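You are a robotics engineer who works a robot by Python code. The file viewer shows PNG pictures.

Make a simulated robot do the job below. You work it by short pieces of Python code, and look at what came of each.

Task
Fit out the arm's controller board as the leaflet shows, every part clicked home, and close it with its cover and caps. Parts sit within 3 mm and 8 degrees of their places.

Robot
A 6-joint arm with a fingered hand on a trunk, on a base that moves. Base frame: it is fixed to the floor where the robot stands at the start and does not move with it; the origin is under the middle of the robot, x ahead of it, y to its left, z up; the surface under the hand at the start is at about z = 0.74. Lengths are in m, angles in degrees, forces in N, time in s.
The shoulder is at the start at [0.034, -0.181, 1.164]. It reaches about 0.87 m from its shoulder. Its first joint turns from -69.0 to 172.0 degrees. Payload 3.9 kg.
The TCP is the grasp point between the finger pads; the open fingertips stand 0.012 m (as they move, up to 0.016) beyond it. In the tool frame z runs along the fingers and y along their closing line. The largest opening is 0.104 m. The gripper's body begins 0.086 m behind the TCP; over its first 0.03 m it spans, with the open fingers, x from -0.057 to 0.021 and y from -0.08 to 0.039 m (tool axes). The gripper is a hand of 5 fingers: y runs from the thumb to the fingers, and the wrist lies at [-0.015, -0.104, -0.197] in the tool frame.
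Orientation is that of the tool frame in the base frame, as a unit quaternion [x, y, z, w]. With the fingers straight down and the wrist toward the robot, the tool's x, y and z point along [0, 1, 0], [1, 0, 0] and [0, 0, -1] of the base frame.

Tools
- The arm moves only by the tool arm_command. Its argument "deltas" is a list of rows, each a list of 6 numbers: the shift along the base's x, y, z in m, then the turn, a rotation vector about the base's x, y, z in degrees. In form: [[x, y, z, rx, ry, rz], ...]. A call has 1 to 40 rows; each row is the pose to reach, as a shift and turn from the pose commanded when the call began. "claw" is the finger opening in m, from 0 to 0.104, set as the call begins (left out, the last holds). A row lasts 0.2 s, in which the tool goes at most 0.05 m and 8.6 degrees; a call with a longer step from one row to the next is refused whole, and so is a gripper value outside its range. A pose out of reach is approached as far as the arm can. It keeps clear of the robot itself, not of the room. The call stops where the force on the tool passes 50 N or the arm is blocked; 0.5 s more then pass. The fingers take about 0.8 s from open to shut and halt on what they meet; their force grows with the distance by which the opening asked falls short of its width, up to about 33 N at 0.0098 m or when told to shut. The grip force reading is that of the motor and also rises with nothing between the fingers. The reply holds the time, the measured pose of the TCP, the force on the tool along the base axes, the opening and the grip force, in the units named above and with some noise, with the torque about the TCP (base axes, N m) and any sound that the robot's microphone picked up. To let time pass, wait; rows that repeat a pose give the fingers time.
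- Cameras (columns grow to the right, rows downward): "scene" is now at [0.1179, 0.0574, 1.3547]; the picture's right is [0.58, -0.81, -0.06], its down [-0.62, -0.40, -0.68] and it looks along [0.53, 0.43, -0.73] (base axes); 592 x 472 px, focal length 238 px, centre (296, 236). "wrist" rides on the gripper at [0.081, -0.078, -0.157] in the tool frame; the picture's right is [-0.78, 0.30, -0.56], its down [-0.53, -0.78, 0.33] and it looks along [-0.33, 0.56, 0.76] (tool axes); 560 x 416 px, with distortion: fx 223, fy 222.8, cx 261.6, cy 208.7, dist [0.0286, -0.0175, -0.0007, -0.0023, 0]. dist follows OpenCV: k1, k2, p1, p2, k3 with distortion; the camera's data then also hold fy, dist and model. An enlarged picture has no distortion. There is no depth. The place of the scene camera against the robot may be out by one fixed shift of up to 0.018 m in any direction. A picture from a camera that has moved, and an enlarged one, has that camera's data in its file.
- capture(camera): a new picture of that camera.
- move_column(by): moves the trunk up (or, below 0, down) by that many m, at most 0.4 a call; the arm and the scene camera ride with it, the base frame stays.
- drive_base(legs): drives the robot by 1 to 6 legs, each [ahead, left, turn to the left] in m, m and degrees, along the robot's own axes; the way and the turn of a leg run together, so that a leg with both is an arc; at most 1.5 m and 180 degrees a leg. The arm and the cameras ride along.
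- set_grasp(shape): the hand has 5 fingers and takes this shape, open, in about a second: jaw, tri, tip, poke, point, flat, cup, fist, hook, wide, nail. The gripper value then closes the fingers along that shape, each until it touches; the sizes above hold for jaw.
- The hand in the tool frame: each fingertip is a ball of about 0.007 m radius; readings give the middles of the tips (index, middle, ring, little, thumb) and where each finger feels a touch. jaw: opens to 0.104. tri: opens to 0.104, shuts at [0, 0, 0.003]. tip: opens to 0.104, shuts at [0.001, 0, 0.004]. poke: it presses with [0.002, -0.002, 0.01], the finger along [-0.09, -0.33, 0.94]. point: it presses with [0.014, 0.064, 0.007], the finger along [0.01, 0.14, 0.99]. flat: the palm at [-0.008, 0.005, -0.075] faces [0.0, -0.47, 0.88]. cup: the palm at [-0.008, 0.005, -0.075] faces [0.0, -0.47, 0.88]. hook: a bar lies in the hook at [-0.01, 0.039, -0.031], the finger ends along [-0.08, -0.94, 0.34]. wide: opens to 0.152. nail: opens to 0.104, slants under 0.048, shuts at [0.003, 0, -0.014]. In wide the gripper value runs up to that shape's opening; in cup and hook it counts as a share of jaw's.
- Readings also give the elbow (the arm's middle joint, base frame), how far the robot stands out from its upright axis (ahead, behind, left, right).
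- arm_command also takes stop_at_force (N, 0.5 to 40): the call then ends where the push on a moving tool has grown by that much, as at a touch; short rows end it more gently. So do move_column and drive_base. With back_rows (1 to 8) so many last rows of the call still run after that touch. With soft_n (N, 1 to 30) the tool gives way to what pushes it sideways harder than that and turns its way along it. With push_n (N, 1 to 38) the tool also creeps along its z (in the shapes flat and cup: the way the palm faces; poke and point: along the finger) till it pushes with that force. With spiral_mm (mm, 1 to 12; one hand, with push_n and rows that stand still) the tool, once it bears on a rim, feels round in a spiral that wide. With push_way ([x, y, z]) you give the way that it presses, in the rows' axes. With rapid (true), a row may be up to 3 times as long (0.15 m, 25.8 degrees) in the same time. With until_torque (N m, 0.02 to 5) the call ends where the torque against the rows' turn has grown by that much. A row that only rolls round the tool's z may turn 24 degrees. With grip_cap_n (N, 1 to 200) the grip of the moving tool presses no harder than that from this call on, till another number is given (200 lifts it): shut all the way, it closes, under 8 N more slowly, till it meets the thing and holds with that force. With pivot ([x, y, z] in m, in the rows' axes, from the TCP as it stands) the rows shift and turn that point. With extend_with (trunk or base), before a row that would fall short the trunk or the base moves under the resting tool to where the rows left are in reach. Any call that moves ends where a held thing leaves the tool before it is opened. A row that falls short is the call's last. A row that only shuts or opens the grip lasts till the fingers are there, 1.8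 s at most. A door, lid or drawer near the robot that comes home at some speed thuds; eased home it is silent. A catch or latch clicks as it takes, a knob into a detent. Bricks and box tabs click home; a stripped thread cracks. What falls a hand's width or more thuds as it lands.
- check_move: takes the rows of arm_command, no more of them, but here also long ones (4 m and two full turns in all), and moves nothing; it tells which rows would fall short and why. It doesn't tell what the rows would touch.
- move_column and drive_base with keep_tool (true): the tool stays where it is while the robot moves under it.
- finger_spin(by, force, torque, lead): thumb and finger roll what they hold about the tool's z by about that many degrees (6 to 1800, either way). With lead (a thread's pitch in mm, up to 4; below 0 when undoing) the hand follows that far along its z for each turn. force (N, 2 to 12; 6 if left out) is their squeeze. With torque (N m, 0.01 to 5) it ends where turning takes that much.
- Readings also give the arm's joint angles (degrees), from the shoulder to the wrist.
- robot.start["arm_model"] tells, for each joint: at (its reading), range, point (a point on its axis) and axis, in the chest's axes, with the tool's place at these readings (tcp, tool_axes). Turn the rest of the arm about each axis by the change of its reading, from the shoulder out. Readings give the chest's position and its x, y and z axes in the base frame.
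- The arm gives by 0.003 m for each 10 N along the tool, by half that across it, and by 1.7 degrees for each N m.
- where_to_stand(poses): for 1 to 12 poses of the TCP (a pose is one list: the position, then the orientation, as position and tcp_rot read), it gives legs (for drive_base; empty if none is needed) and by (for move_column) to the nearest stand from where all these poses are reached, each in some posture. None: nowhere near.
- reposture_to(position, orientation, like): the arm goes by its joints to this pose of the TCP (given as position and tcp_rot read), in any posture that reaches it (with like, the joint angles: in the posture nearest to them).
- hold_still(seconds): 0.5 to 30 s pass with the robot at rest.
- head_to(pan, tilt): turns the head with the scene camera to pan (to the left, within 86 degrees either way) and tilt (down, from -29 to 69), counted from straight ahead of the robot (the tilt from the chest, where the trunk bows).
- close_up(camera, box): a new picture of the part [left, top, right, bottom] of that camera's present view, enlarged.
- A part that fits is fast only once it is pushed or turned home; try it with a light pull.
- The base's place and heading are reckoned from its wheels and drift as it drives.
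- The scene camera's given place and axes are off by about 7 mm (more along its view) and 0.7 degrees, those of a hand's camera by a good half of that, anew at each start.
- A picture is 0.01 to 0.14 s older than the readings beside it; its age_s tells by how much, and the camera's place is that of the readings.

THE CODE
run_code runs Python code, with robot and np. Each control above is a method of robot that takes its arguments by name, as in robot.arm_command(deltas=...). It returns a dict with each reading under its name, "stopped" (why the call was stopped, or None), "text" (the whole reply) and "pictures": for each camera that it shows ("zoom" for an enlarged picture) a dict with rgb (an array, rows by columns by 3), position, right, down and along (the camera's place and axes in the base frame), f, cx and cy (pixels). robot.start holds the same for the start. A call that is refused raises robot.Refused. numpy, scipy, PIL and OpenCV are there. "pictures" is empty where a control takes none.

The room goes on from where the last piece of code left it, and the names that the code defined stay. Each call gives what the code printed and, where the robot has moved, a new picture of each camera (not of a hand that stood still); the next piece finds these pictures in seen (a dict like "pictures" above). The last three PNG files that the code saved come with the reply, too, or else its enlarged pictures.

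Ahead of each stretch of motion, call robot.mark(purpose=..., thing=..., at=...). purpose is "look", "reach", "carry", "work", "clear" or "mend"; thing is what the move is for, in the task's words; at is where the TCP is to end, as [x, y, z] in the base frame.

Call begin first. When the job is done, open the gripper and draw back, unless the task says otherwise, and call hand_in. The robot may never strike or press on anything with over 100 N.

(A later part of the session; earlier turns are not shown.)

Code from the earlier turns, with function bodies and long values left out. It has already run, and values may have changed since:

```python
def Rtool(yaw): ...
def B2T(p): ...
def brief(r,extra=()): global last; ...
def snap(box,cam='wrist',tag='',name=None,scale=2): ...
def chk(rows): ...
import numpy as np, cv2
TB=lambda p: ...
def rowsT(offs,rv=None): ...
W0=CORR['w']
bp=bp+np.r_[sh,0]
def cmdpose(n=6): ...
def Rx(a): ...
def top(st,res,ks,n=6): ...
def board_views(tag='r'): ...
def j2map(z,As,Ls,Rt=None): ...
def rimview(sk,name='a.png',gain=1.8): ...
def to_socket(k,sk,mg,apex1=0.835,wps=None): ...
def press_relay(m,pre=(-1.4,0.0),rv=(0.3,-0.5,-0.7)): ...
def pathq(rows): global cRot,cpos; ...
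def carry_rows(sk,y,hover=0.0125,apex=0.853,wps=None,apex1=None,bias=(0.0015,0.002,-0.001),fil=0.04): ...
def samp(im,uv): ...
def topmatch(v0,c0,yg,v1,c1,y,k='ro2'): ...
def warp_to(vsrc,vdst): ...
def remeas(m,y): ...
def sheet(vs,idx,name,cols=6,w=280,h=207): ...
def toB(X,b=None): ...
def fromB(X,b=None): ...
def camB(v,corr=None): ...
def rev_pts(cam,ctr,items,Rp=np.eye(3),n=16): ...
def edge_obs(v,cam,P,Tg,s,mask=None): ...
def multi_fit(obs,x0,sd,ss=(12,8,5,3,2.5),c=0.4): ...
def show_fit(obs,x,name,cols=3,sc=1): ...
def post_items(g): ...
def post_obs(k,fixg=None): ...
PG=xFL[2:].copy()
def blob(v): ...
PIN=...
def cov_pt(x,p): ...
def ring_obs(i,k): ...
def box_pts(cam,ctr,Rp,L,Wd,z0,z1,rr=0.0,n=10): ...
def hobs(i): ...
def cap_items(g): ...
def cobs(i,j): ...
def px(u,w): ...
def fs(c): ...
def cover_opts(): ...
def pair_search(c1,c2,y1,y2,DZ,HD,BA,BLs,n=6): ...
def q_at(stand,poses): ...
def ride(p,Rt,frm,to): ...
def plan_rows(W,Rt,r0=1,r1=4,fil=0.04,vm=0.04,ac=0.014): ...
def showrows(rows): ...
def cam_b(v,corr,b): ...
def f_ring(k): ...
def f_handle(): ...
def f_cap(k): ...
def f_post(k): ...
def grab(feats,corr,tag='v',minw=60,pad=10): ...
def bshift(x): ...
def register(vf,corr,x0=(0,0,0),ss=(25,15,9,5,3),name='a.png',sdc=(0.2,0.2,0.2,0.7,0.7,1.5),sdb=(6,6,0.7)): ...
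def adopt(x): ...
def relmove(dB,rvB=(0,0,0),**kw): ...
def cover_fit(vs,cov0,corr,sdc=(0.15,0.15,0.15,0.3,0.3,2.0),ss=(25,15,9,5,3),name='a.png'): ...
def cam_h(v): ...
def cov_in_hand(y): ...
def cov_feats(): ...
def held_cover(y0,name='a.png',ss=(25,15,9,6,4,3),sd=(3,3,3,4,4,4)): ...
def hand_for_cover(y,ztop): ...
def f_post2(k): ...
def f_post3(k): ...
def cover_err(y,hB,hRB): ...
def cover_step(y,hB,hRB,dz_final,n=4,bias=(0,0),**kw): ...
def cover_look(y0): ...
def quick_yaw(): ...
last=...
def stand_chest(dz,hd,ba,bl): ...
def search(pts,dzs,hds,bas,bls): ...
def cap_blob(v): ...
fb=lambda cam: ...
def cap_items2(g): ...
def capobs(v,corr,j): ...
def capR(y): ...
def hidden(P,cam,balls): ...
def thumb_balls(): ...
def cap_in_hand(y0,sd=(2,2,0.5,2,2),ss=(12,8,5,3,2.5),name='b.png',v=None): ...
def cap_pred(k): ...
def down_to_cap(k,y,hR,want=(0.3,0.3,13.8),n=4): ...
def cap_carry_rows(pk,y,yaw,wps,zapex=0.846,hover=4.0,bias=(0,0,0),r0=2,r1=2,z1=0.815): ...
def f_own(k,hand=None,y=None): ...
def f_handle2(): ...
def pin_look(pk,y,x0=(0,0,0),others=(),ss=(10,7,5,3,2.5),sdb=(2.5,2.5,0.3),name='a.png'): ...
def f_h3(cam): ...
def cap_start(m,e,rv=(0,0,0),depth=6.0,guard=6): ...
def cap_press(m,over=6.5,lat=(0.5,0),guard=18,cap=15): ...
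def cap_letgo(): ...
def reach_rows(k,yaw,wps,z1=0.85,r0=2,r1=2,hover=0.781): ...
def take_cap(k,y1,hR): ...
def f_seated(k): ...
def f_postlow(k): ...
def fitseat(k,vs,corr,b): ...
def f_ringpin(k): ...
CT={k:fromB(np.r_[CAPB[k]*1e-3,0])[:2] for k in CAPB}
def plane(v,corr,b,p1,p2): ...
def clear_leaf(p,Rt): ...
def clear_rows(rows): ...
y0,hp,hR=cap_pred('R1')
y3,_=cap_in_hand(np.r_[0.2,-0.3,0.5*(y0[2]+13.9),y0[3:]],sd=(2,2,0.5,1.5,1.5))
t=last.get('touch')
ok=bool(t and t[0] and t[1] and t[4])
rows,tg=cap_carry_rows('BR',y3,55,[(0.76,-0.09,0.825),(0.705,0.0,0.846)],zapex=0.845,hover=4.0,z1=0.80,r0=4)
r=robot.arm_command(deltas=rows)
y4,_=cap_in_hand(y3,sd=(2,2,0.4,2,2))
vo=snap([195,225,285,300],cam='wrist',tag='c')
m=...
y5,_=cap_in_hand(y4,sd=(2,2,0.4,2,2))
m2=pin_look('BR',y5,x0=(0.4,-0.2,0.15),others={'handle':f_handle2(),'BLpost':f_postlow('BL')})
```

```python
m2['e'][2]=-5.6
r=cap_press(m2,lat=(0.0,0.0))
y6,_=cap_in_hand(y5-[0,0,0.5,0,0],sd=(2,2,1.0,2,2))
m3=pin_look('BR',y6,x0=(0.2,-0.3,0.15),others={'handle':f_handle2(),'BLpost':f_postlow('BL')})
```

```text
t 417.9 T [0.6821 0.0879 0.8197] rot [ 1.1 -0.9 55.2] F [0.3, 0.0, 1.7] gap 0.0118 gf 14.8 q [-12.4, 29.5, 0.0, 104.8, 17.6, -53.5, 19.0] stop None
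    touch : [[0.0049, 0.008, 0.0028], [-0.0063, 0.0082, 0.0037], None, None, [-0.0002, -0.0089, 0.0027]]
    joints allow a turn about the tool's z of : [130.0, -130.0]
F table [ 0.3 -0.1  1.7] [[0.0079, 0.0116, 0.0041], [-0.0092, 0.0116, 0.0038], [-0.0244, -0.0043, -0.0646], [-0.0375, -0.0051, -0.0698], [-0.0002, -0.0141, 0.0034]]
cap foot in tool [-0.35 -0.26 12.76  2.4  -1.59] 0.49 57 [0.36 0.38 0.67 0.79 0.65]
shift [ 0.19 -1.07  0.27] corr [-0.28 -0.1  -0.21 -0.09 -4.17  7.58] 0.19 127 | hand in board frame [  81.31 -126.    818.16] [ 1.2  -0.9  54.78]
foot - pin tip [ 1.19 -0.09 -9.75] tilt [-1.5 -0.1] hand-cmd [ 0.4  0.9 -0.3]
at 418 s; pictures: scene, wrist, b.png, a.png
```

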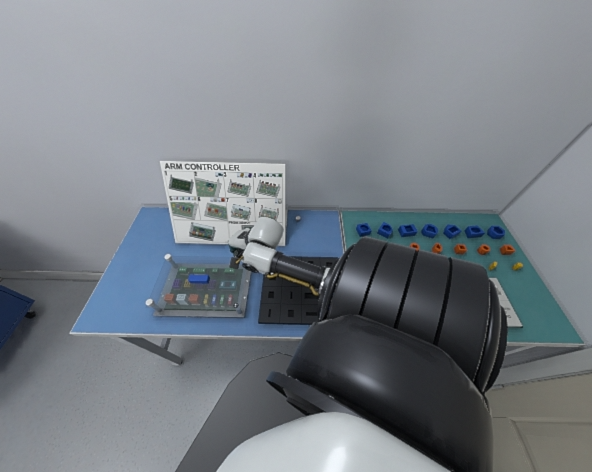

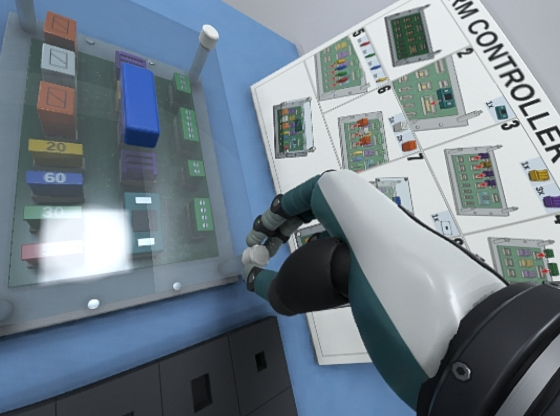

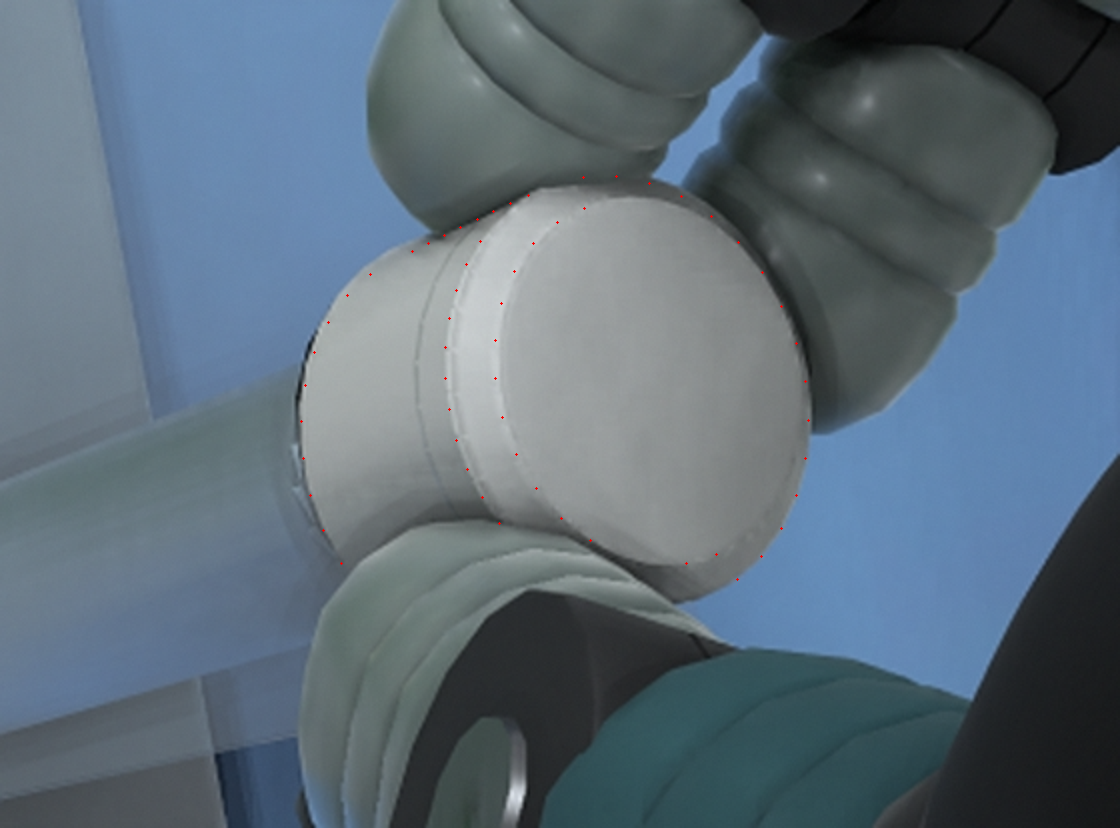

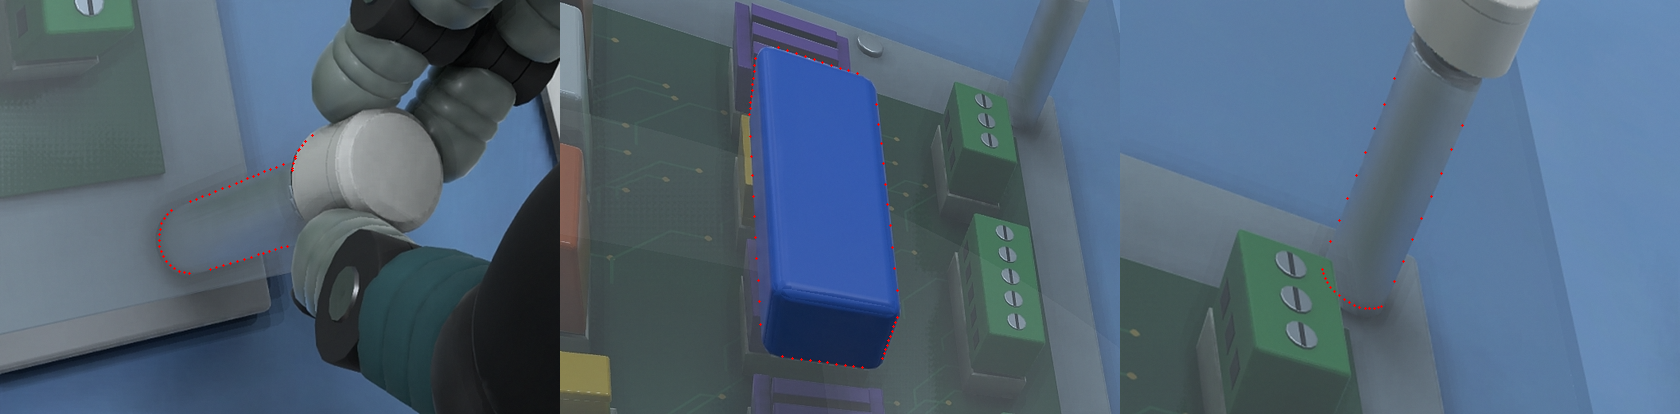

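```python
o=[[-0.2,0,-3],[-0.3,0,-6],[-0.3,0,-8.3],[-0.3,0,-9.3],[-0.3,0,-9.3]]
r=robot.arm_command(deltas=rowsT(np.array(o)*1e-3),grip_cap_n=18,stop_at_force=20); brief(r,extra=('wrist_torque',)); print('F table',B2T(r['force']).round(1),r['fingertips'])
y7,_=cap_in_hand(y6-[0,0,0.5,0,0],sd=(2,2,1.0,2,2))
```

```text
t 419.1 T [0.6832 0.0881 0.8174] rot [ 1.2 -1.5 55. ] F [1.3, -2.6, 16.2] gap 0.0118 gf 18.3 q [-12.0, 29.0, 0.0, 103.8, 17.2, -52.7, 18.3] stop None
    wrist_torque : [-0.03, -0.06, -0.02]
    touch : [[0.0061, 0.0068, 0.0034], [-0.0044, 0.0066, 0.006], None, None, [-0.0004, -0.01, 0.0025]]
    joints allow a turn about the tool's z of : [140.0, -130.0]
    heard : snap
F table [ 0.5 -2.9 16.2] [[0.0075, 0.0106, 0.0042], [-0.0092, 0.0113, 0.0031], [-0.0244, -0.0043, -0.0646], [-0.0375, -0.0051, -0.0698], [-0.0007, -0.0149, 0.0029]]
cap foot in tool [-0.71 -0.8  11.62  2.82 -1.47] 0.43 61 [0.37 0.37 0.67 0.72 0.65]
at 419 s; pictures: scene, wrist, b.png
```

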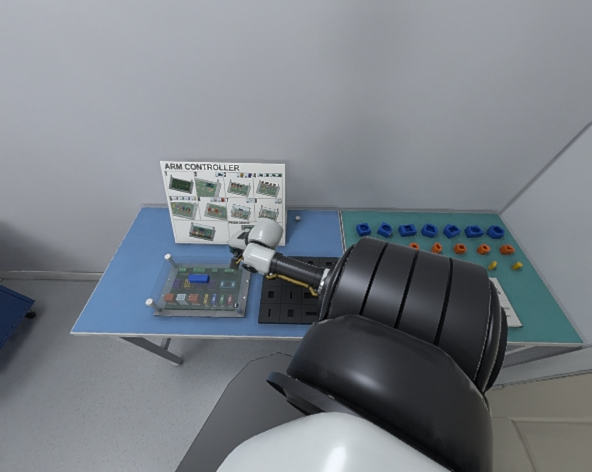

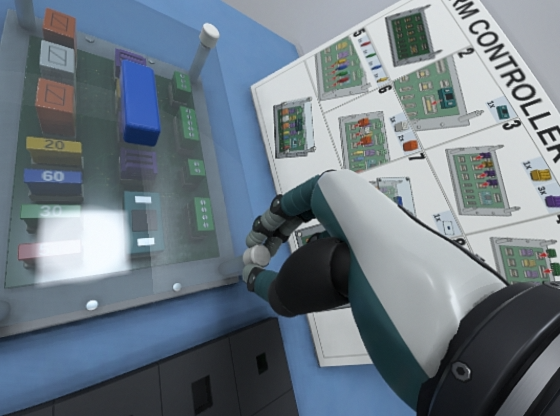

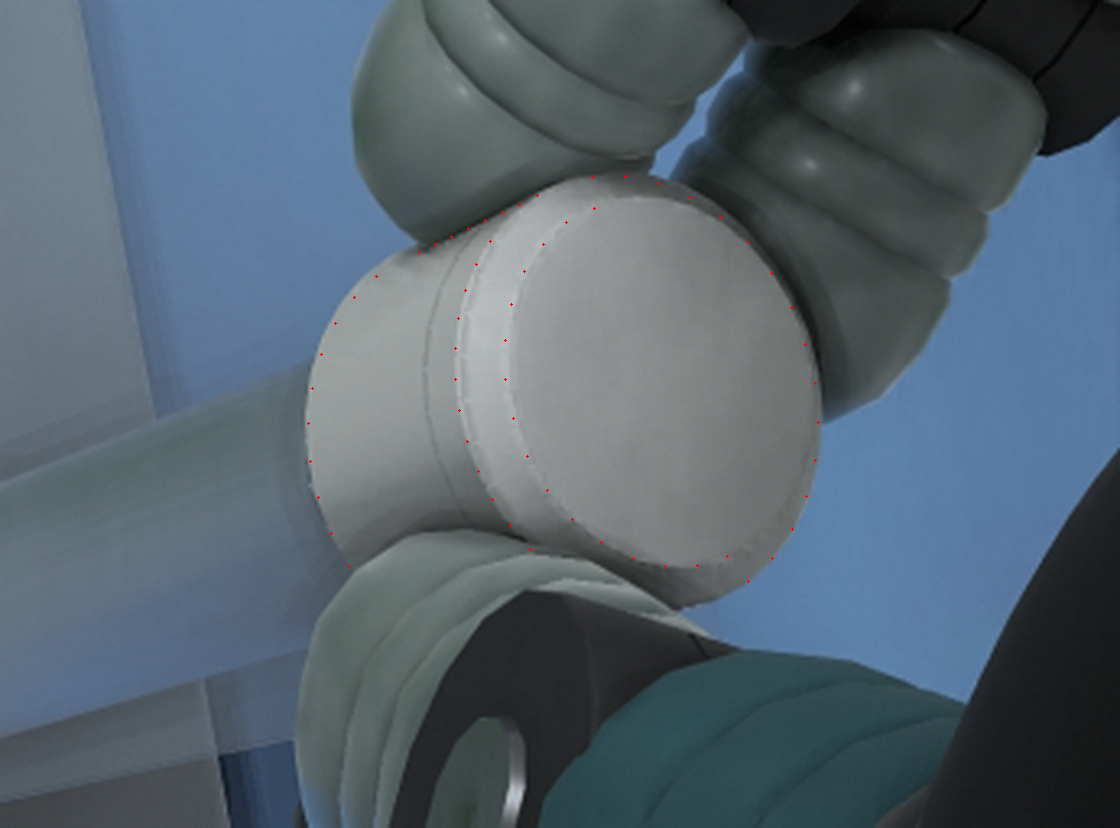

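```python
r=robot.arm_command(deltas=rowsT(np.array([[0.1,-0.2,4.5],[0.2,-0.4,8.3]])*1e-3),grip_cap_n=12); brief(r); print(B2T(r['force']).round(1))
cap_letgo(); y8,_=cap_in_hand(y7+[0.3,0.3,0.7,0,0],sd=(2,2,1.0,2,2),name='c.png')
# last cap: place from the earlier wrist picture
c_=cmdpose()[0]; tg=np.r_[CT['R2'],0.781]
W=[np.r_[c_[:2],0.85],np.array([0.708,0.0,0.846]),np.array([0.765,-0.098,0.815]),np.array([0.86,-0.104,0.795]),tg]
rows=plan_rows(W,Rtool(18),r0=2,r1=7,fil=[0.010,0.04,0.04,0.04,0.04],vm=0.034,ac=0.012); showrows(rows); clear_rows(rows)
```

```text
t 420.0 T [0.6823 0.0871 0.8176] rot [ 1.1 -0.9 55.1] F [0.2, -0.1, 4.1] gap 0.0115 gf 12.4 q [-12.4, 29.4, 0.0, 104.5, 17.5, -53.2, 18.8] stop None
    touch : [[0.0064, 0.0084, 0.0038], [-0.0063, 0.0074, 0.0041], None, None, [-0.0004, -0.0087, 0.003]]
    joints allow a turn about the tool's z of : [130.0, -130.0]
[ 0.2 -0.2  4.1]
t 422.1 T [0.6819 0.0875 0.8176] rot [ 1.1 -0.7 55.1] F [-0.1, 0.0, -0.1] gap 0.0331 gf 0.0 q [-12.3, 29.3, 0.0, 104.6, 17.5, -53.5, 18.9] stop None
    mean force : [0.44, 0.15, 0.49]
    joints allow a turn about the tool's z of : [130.0, -130.0]
[[0.008, 0.0233, 0.0043], [-0.0096, 0.0239, 0.0042], [-0.0255, -0.0068, -0.0578], [-0.0364, -0.0082, -0.0646], [0.0001, -0.0235, 0.0033]]
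cap foot in tool [-0.17  0.16 11.71  1.16 -0.81] 0.35 80 [0.28 0.25 0.54 0.5  0.51]
[0.6827 0.0867 0.8236] [ 1.2 -0.8 55.2]
[0.6827 0.0867 0.8402] [ 1.2 -0.8 55.2]
[0.6886 0.0663 0.8491] [ 1.2 -0.8 55.2]
[0.6969 0.0381 0.8478] [ 1.1 -0.7 50.7]
[0.7063 0.0103 0.8452] [ 0.9 -0.5 44.2]
[ 0.7181 -0.0162  0.8402] [ 0.6 -0.4 36.6]
[ 0.7319 -0.0412  0.833 ] [ 0.4 -0.2 29. ]
[ 0.7463 -0.0657  0.8252] [ 0.1 -0.1 22.5]
[ 0.7649 -0.0868  0.8173] [-0.  0. 18.]
[ 0.7906 -0.0986  0.8098] [-0.  0. 18.]
[ 0.8193 -0.1014  0.8036] [-0.  0. 18.]
[ 0.8481 -0.1019  0.7975] [-0.  0. 18.]
[ 0.8767 -0.0994  0.7913] [-0.  0. 18.]
[ 0.9027 -0.0945  0.7857] [-0.  0. 18.]
[ 0.9186 -0.0909  0.7823] [-0.  0. 18.]
[ 0.9246 -0.0896  0.781 ] [-0.  0. 18.]
q min [-38.  30.  57.   4. -56.  19.] max [  1.  57. 111.  29. -35.  85.] step [ 9.  6.  9.  5.  4. 13.] margin [27. 29. 29. 26. 23. 21. 19. 18. 17. 16. 18. 19. 21. 22. 23. 24.]
every row is in reach
[92, 101, 100, 92, 83, 72, 56, 48, 34, 25, 24, 27, 34, 37, 33, 34]
at 422 s; pictures: scene, wrist, c.png
```

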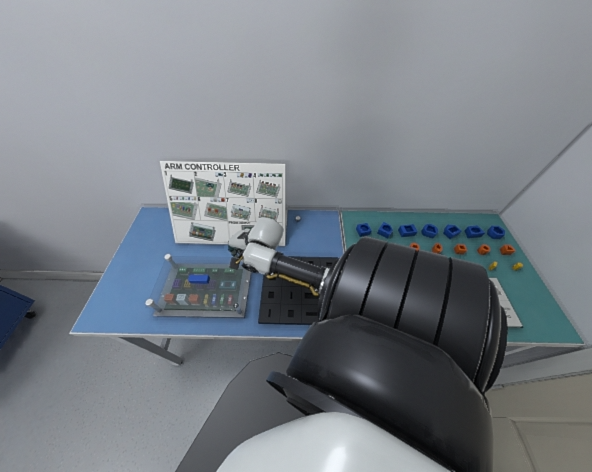

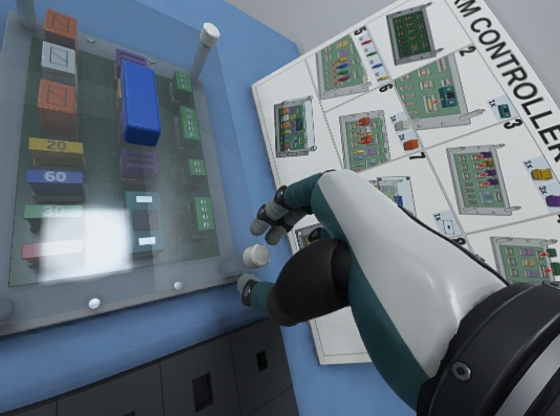

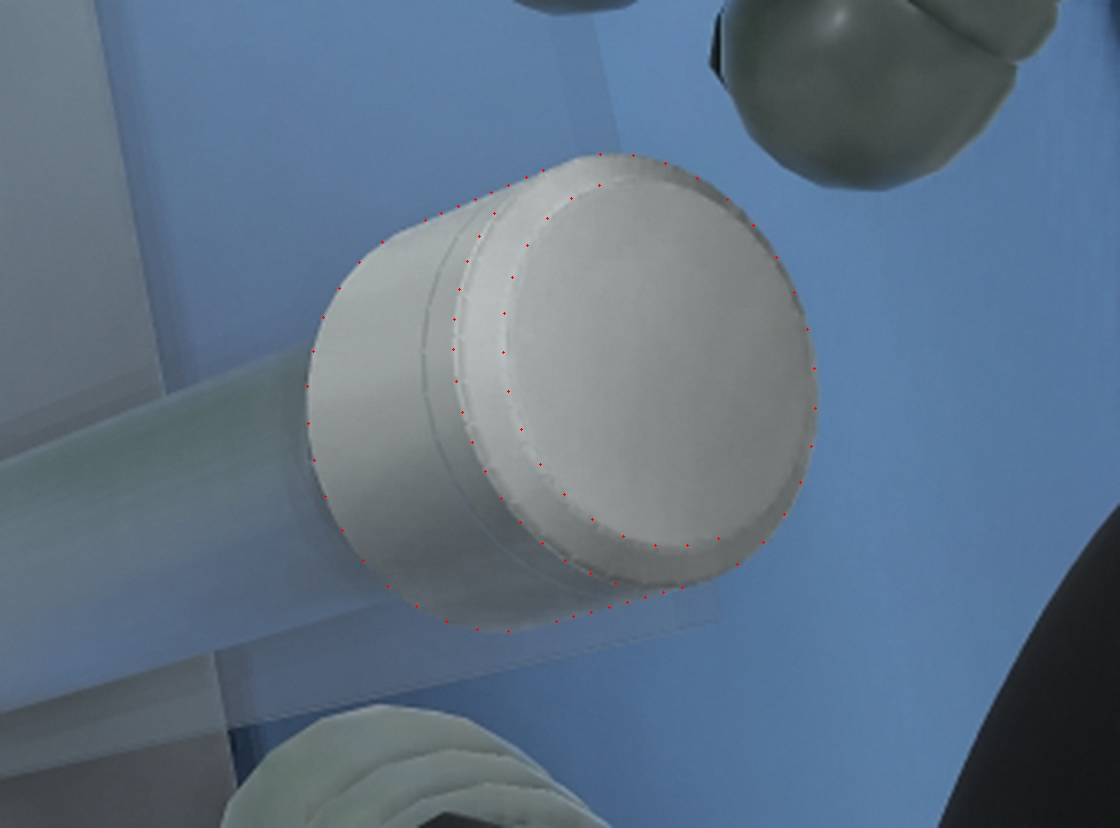

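```python
robot.mark(purpose='reach',thing='the fourth cap',at=[float(x) for x in TB([*CT['R2'],0.754])])
rows2=rows[:2]+[[float(x) for x in np.r_[TB([0.001,-0.004,0.849-c_[2]]),0,0,0]]]+rows[2:]
r=robot.arm_command(deltas=rows2); brief(r)
y0,hp,hR=cap_pred('R2'); print(y0.round(2)); y1,_=cap_in_hand(y0,sd=(2,2,0.5,0.2,0.2),ss=(22,14,8,5,3,2.5),name='a.png')
print(chk(rowsT([[0,0,-0.029]]))); print('hand-cmd',((hp-cmdpose()[0])*1e3).round(1))
zsb=snap([260,190,340,254],cam='scene',name='b.png',tag='chk')
```

```text
t 426.1 T [ 0.9245 -0.0895  0.7801] rot [-0.4 -0.  18.2] F [-0.3, 0.6, -0.4] gap 0.0327 gf 0.1 q [-0.2, 46.4, 0.0, 58.5, 28.5, -35.4, 35.3] stop None
    joints allow a turn about the tool's z of : [70.0, -20.0]
[ 1.04 -0.75 40.06  0.06  0.34]
cap foot in tool [ 1.89 -1.34 40.06  0.06  0.35] 0.16 74 [0.18 0.16 0.42 0.19 0.19]
every row is in reach
hand-cmd [ 0.5 -0.6 -1. ]
at 426 s; pictures: scene, wrist, a.png, b.png
```

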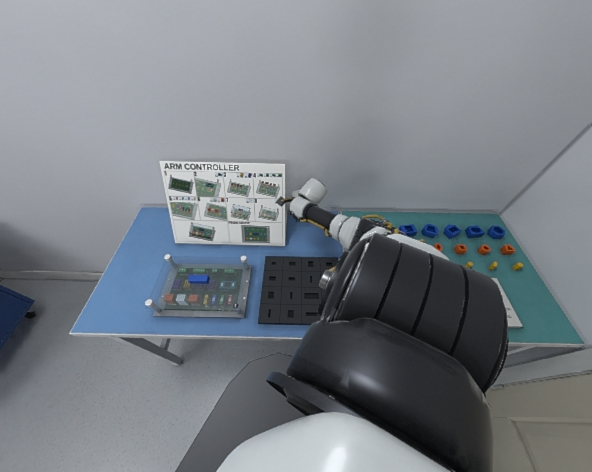

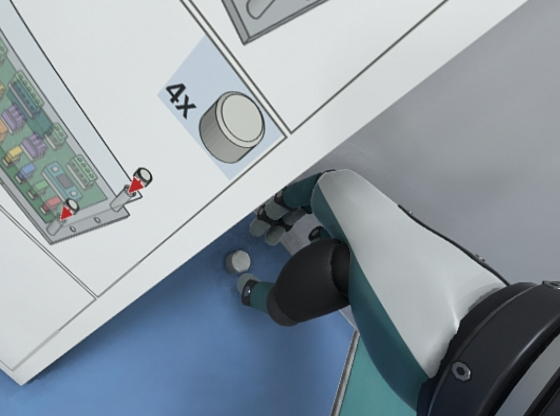

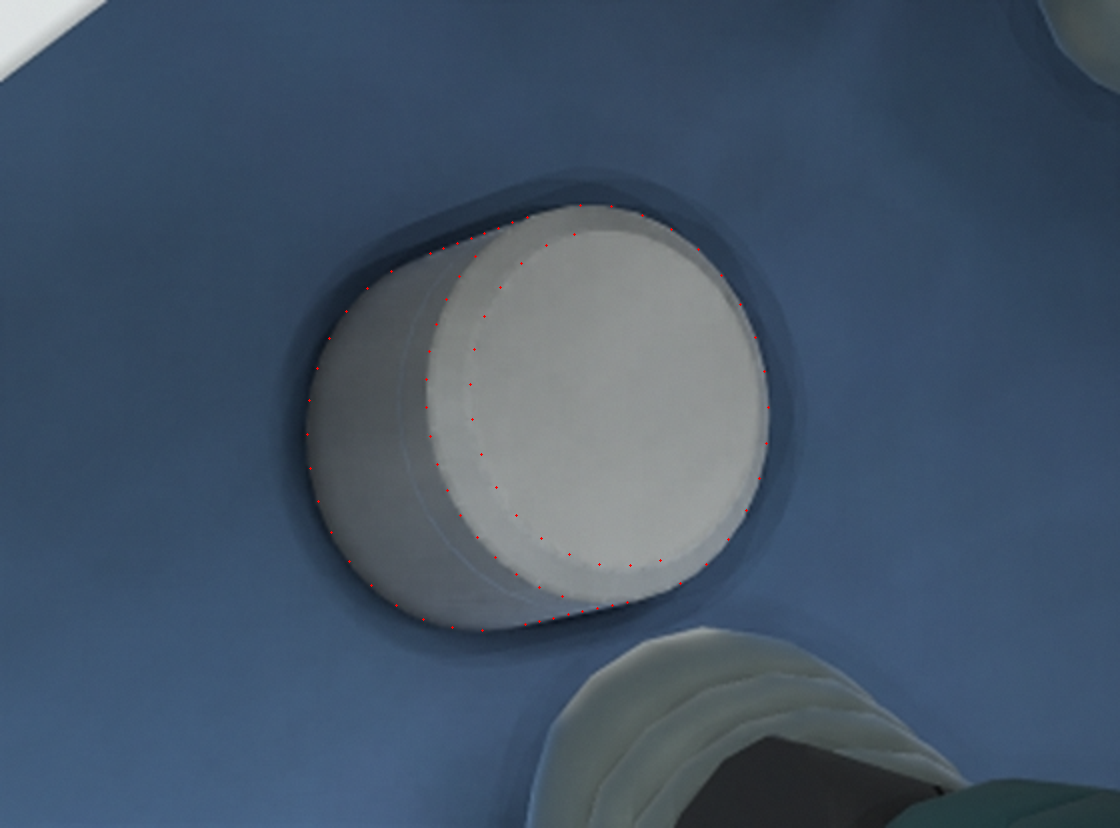

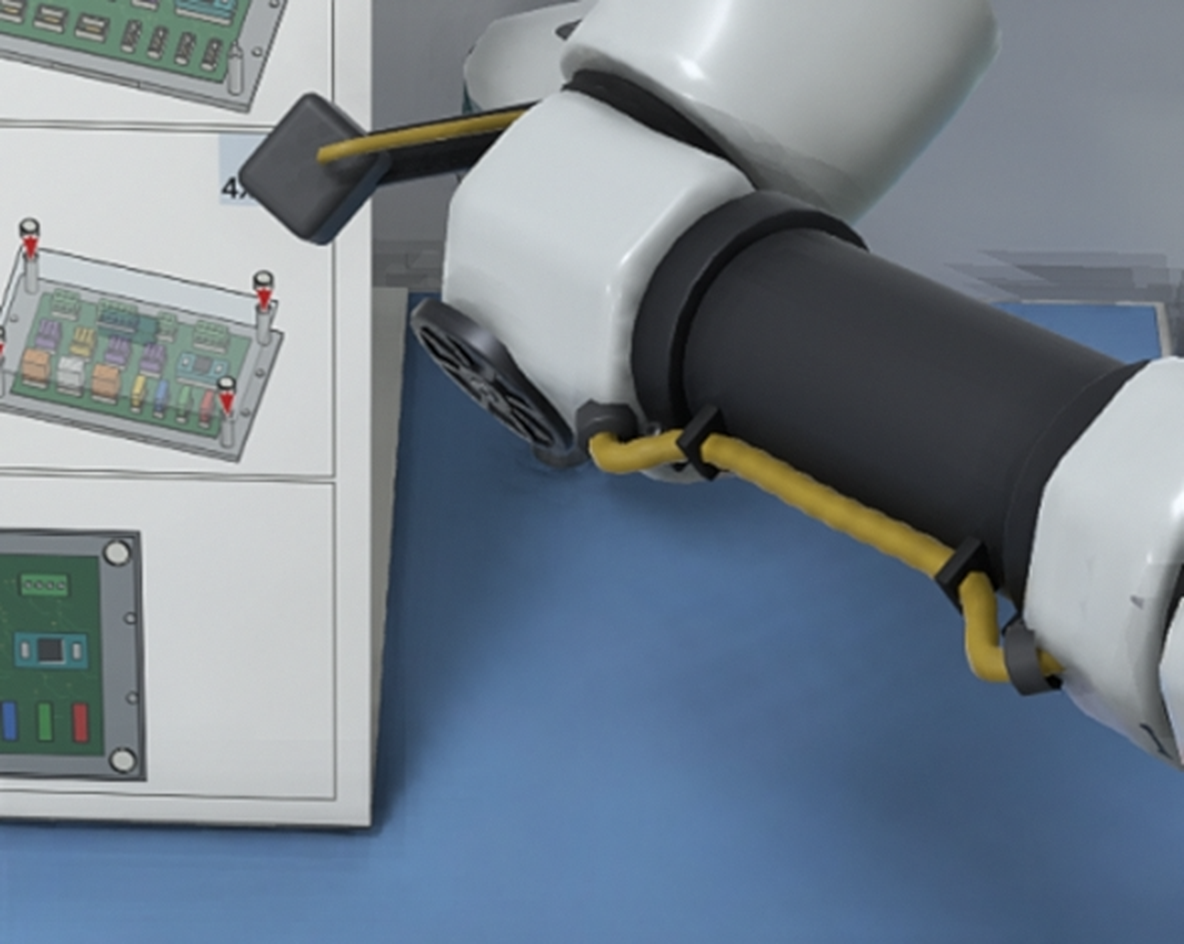

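```python
y3,ok=take_cap('R2',y1+[0,0,0.4,0,0],hR); print(ok)
def fr_rows(y):
    Rt=Rtool(90+bp[3]); foot=fromB(np.r_[PIN['FR'],PG[3]+4.0]*1e-3); tg=foot-Rt@y[:3]*1e-3; c_=cmdpose()[0]
    W=[np.r_[c_[:2],0.785],np.array([0.86,-0.104,0.797]),np.array([0.765,-0.098,0.813]),np.array([0.66,0.0,0.84]),np.r_[tg[:2],0.845],tg]
    return plan_rows(W,Rt,r0=7,r1=1,fil=[0.02,0.04,0.04,0.04,0.03,0.03],vm=0.036,ac=0.012),tg
if ok: rows,tg=fr_rows(y3); showrows(rows); clear_rows(rows)
```

```text
down [ -2.    0.9 -27.3]
t 427.6 T [ 0.9246 -0.0873  0.7525] rot [-0.4 -0.  18.1] F [0.4, 0.7, 0.1] gap 0.0327 gf 0.1 q [4.4, 42.8, 0.0, 50.7, 27.5, -31.7, 30.7] stop None
    joints allow a turn about the tool's z of : [60.0, -10.0]
cap foot in tool [ 0.09  0.67 12.91  0.09  0.42] 0.17 77 [0.23 0.21 0.46 0.19 0.19]
t 429.4 T [ 0.9227 -0.0869  0.754 ] rot [-0.3 -0.1 18.1] F [0.3, -0.9, -0.3] gap 0.0109 gf 12.3 q [4.2, 42.8, 0.0, 51.2, 27.3, -31.9, 31.1] stop None
    mean force : [0.19, -0.15, -0.01]
    touch : [[0.0048, 0.0061, 0.0046], [-0.0066, 0.0071, 0.0027], None, None, [0.0007, -0.011, 0.0036]]
    joints allow a turn about the tool's z of : [60.0, -10.0]
[[0.008, 0.0101, 0.0041], [-0.0077, 0.0124, 0.0048], [-0.0242, -0.0073, -0.0615], [-0.0366, -0.0071, -0.0668], [0.0, -0.015, 0.0033]]
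cap foot in tool [-0.93 -1.27 12.84  1.03 -0.39] 0.35 52 [0.22 0.26 0.37 0.81 0.54]
True
[ 0.9229 -0.0887  0.7595] [-0.4 -0.2 18.1]
[ 0.9214 -0.0891  0.7748] [-0.4 -0.2 18.1]
[ 0.9028 -0.0936  0.7888] [-0.4 -0.2 18.1]
[ 0.875  -0.0996  0.7941] [-0.4 -0.2 18.1]
[ 0.8466 -0.102   0.7992] [-0.4 -0.2 18.1]
[ 0.8181 -0.1014  0.8041] [-0.4 -0.2 18.1]
[ 0.7897 -0.0986  0.8089] [-0.4 -0.2 18.1]
[ 0.7628 -0.0896  0.8142] [-0.4 -0.2 18.1]
[ 0.7393 -0.0739  0.8196] [-0.3 -0.2 22.2]
[ 0.7184 -0.0546  0.825 ] [-0.3 -0.2 27.8]
[ 0.6977 -0.0352  0.8303] [-0.3 -0.2 34.5]
[ 0.6766 -0.0159  0.8354] [-0.2 -0.1 42. ]
[0.6544 0.0022 0.839 ] [-0.2 -0.1 50. ]
[0.631  0.0191 0.841 ] [-0.2 -0.1 58.2]
[0.6069 0.035  0.842 ] [-0.1 -0.1 66.2]
[0.5828 0.051  0.8429] [-0.1 -0.1 73.7]
[0.5586 0.0669 0.8438] [-0.1 -0.  80.4]
[0.5377 0.0807 0.8435] [-0.  -0.  85.9]
[0.5263 0.0883 0.8375] [-0.  0. 90.]
[0.5252 0.089  0.832 ] [-0.  0. 90.]
q min [-39.  17.  52.   2. -67. -19.] max [  4.  56. 125.  28. -32.  85.] step [ 9.  5. 10.  5.  5. 13.] margin [22. 24. 22. 20. 19. 17. 17. 17. 18. 20. 22. 23. 26. 24. 22. 21. 19. 18. 15. 14.]
every row is in reach
[34, 33, 36, 32, 26, 23, 25, 36, 55, 66, 85, 105, 125, 146, 168, 192, 216, 237, 246, 244]
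at 429 s; pictures: scene, wrist, c.png, b.png
```

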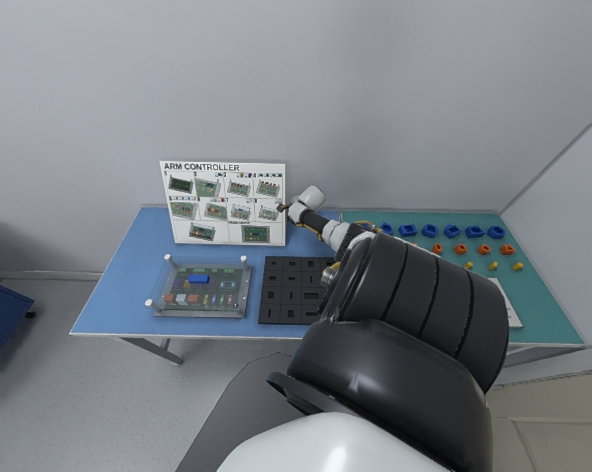

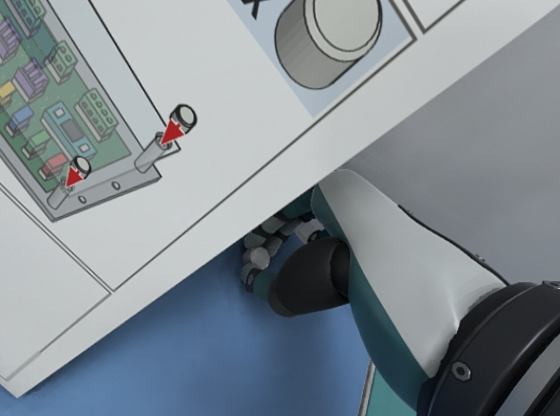

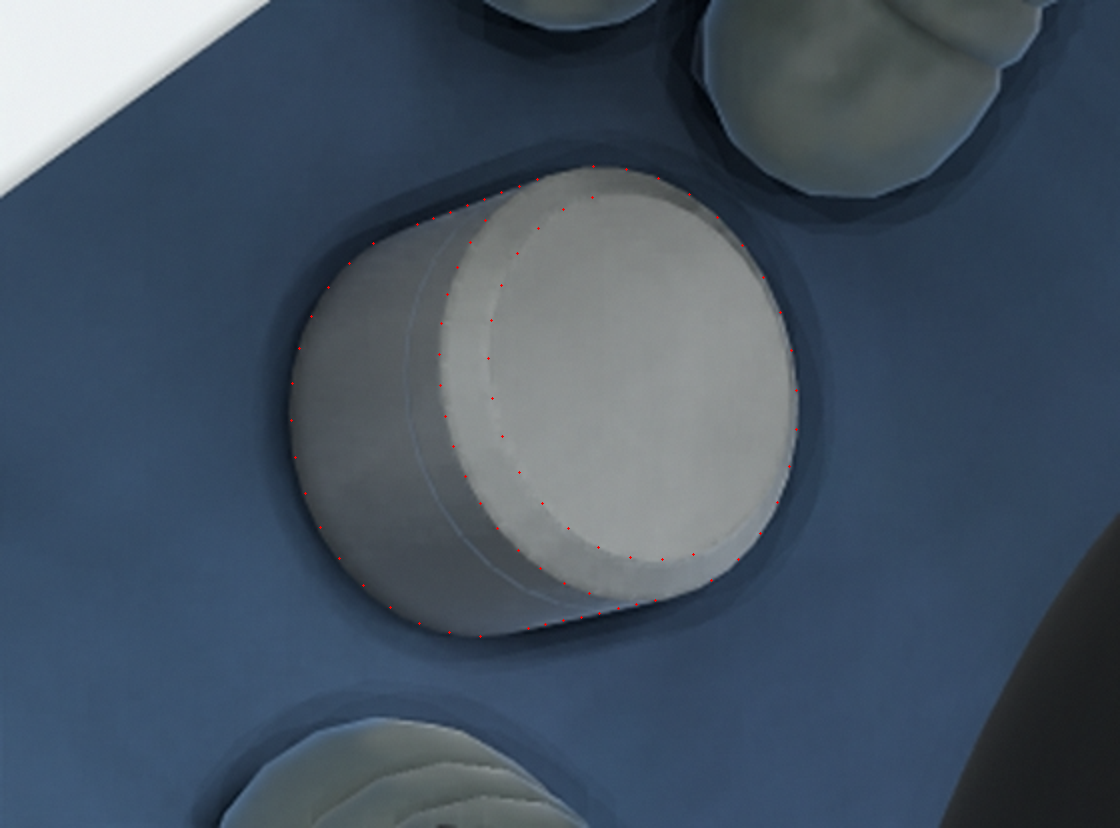

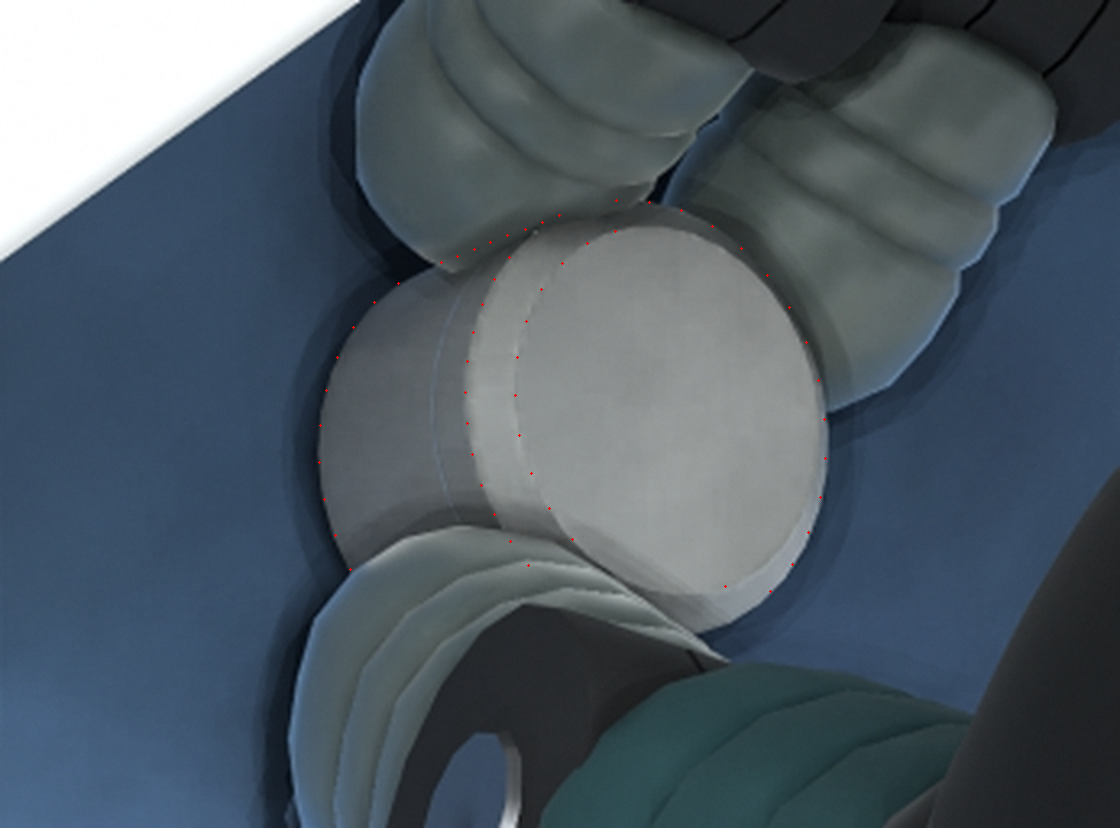

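```python
robot.mark(purpose='carry',thing='the fourth cap onto the front right pin',at=[float(x) for x in TB(tg-[0,0,0.013])])
r=robot.arm_command(deltas=rows); brief(r); print(r['fingertips'])
y4,_=cap_in_hand(y3,sd=(2,2,0.4,2,2))
vo=snap([195,225,285,300],cam='wrist',tag='c')
show_fit([(vo,lambda x:cam_b(vo,W0,bp),lambda x,cam:f_own('FR')(cam))],None,'c.png',cols=1,sc=2)
m=pin_look('FR',y4,others={'handle':f_handle2(),'BRpost':f_postlow('BR'),'BLpost':f_postlow('BL'),'FLpost':f_postlow('FL')},ss=(16,10,7,5,3,2.5))
```

```text
t 433.9 T [0.5253 0.0894 0.8351] rot [ 0.1  0.4 90.1] F [-0.2, 0.9, 0.5] gap 0.0108 gf 11.8 q [-20.1, 17.9, 0.0, 123.5, 28.2, -66.5, -18.3] stop None
    touch : [[0.0051, 0.006, 0.0041], [-0.0059, 0.0073, 0.0047], None, None, [0.0002, -0.0103, 0.0032]]
    joints allow a turn about the tool's z of : [30.0, -80.0]
[[0.0072, 0.0095, 0.0037], [-0.0081, 0.0107, 0.0031], [-0.0248, -0.0049, -0.0651], [-0.037, -0.0048, -0.0707], [0.0, -0.015, 0.0033]]
cap foot in tool [-1.22 -1.42 12.77  1.23 -0.68] 0.42 52 [0.22 0.27 0.37 0.87 0.56]
shift [ 0.63 -0.85  0.23] corr [-0.29 -0.22 -0.13  0.04 -4.28  6.76] 0.21 122 | hand in board frame [ -77.09 -122.84  831.94] [ 0.19  0.41 89.78]
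foot - pin tip [-0.21  1.8   4.02] tilt [-1.4 -0.3] hand-cmd [-0.3  2.   0.2]
at 434 s; pictures: scene, wrist, b.png, c.png, a.png
```

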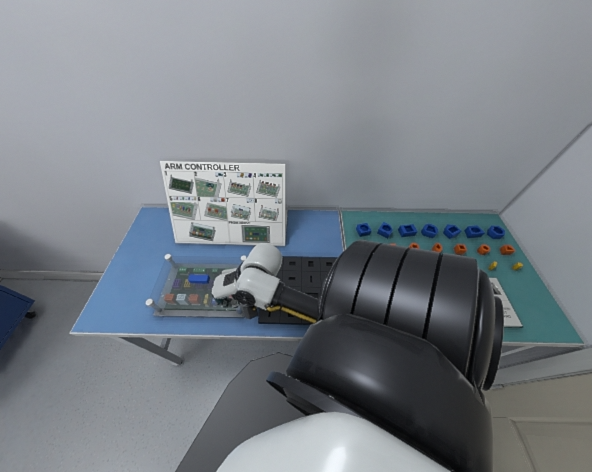

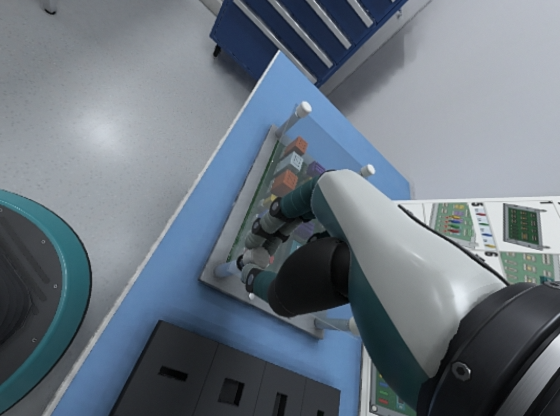

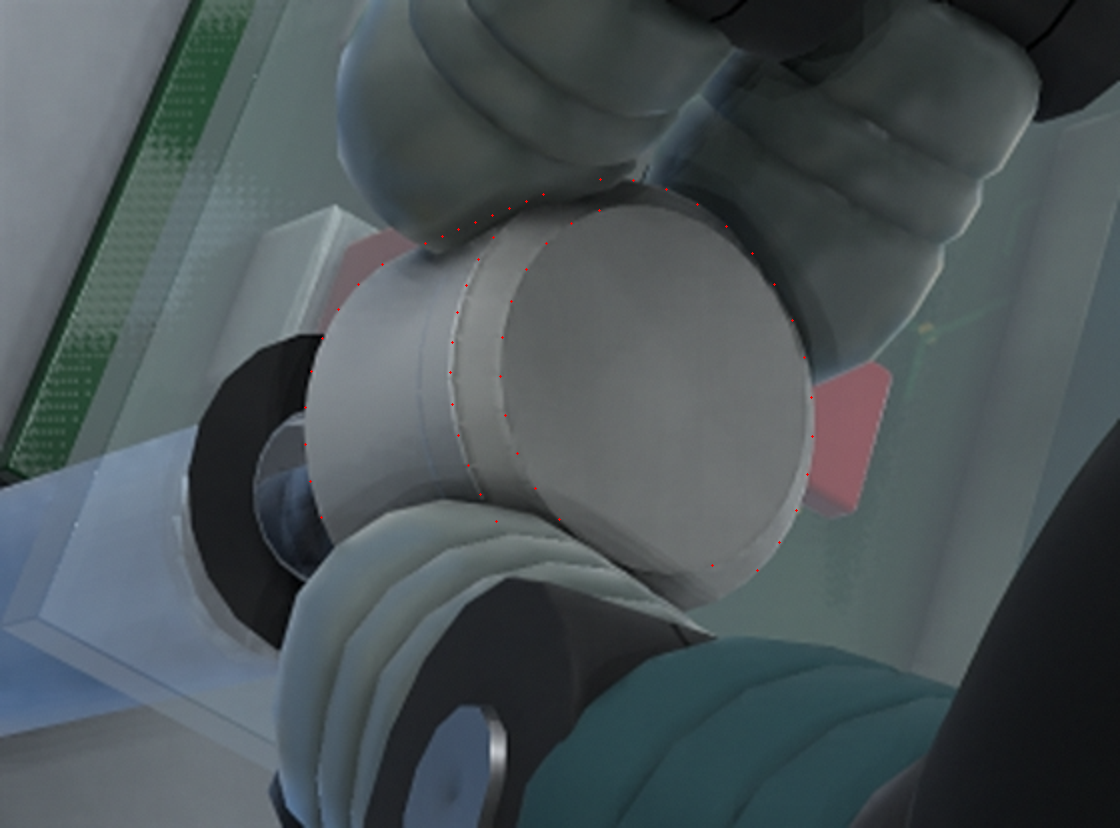

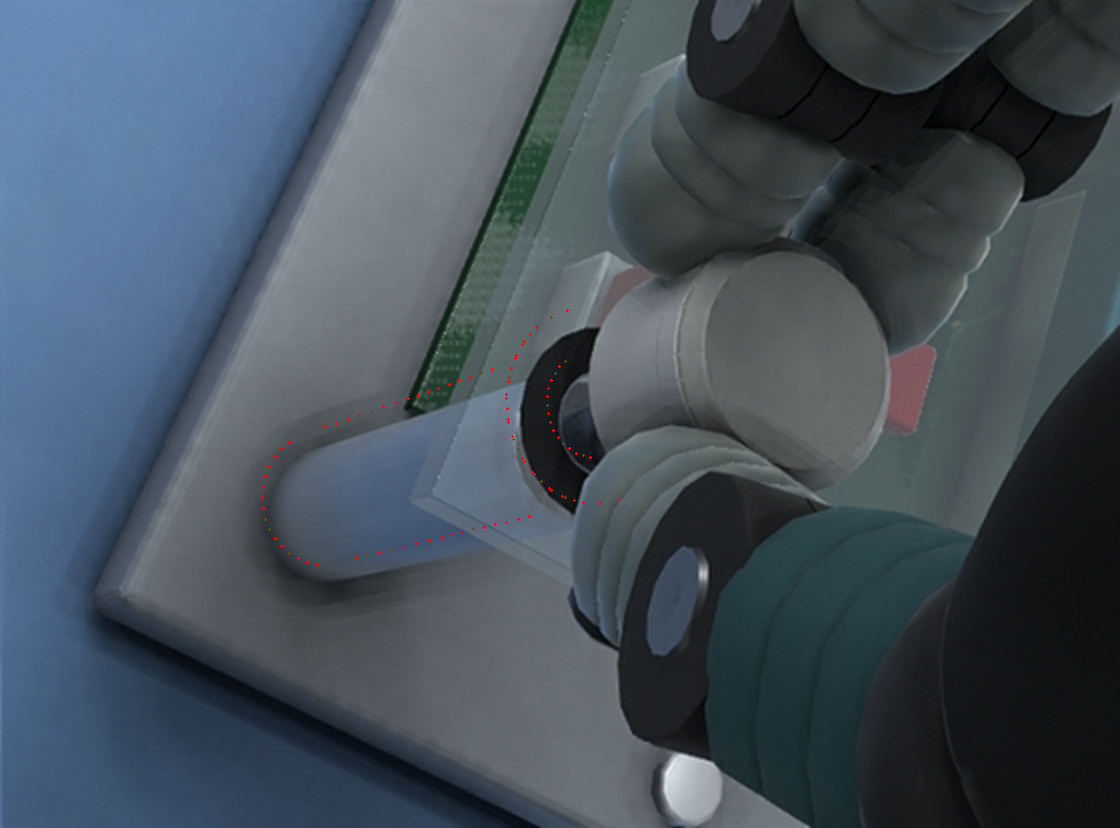

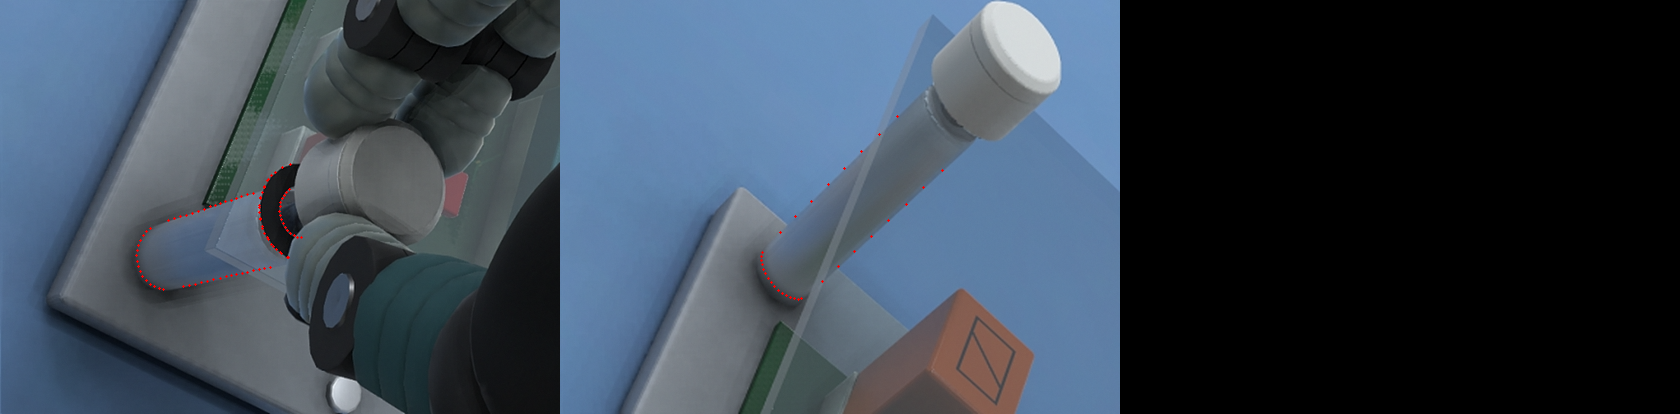

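```python
cap_start(m,[-0.25,1.5,4.0],rv=(0.8,0.1,0),depth=5.5)
y5,_=cap_in_hand(y4,sd=(2,2,0.4,2,2))
m2=pin_look('FR',y5,x0=(0.6,-0.85,0.2),others={'FLpost':f_postlow('FL')})
```

```text
t 435.2 T [0.5253 0.0883 0.8225] rot [ 0.6 -0.2 90. ] F [1.9, 1.2, 1.4] gap 0.0108 gf 12.2 q [-20.8, 17.7, 0.0, 122.0, 28.6, -64.0, -19.4] stop None
    touch : [[0.0056, 0.0053, 0.0039], [-0.0062, 0.0068, 0.0047], None, None, [-0.0007, -0.0101, 0.0029]]
    joints allow a turn about the tool's z of : [30.0, -90.0]
F table [2.2 0.6 1.4] [[0.0072, 0.0095, 0.0037], [-0.0079, 0.0117, 0.003], [-0.0248, -0.0049, -0.0651], [-0.037, -0.0048, -0.0707], [0.0, -0.015, 0.0033]]
cap foot in tool [-2.21 -1.43 12.69  1.33 -3.91] 0.36 47 [0.22 0.27 0.37 0.89 0.57]
shift [ 1.17 -1.2   0.19] corr [-0.28 -0.1  -0.31 -0.12 -4.15  7.64] 0.22 88 | hand in board frame [ -77.54 -124.53  821.05] [ 0.59 -0.34 89.72]
foot - pin tip [ 0.37  0.27 -6.81] tilt [-0.8 -3.7] hand-cmd [-1.1  2.4 -1.3]
at 435 s; pictures: scene, wrist, b.png, a.png
```

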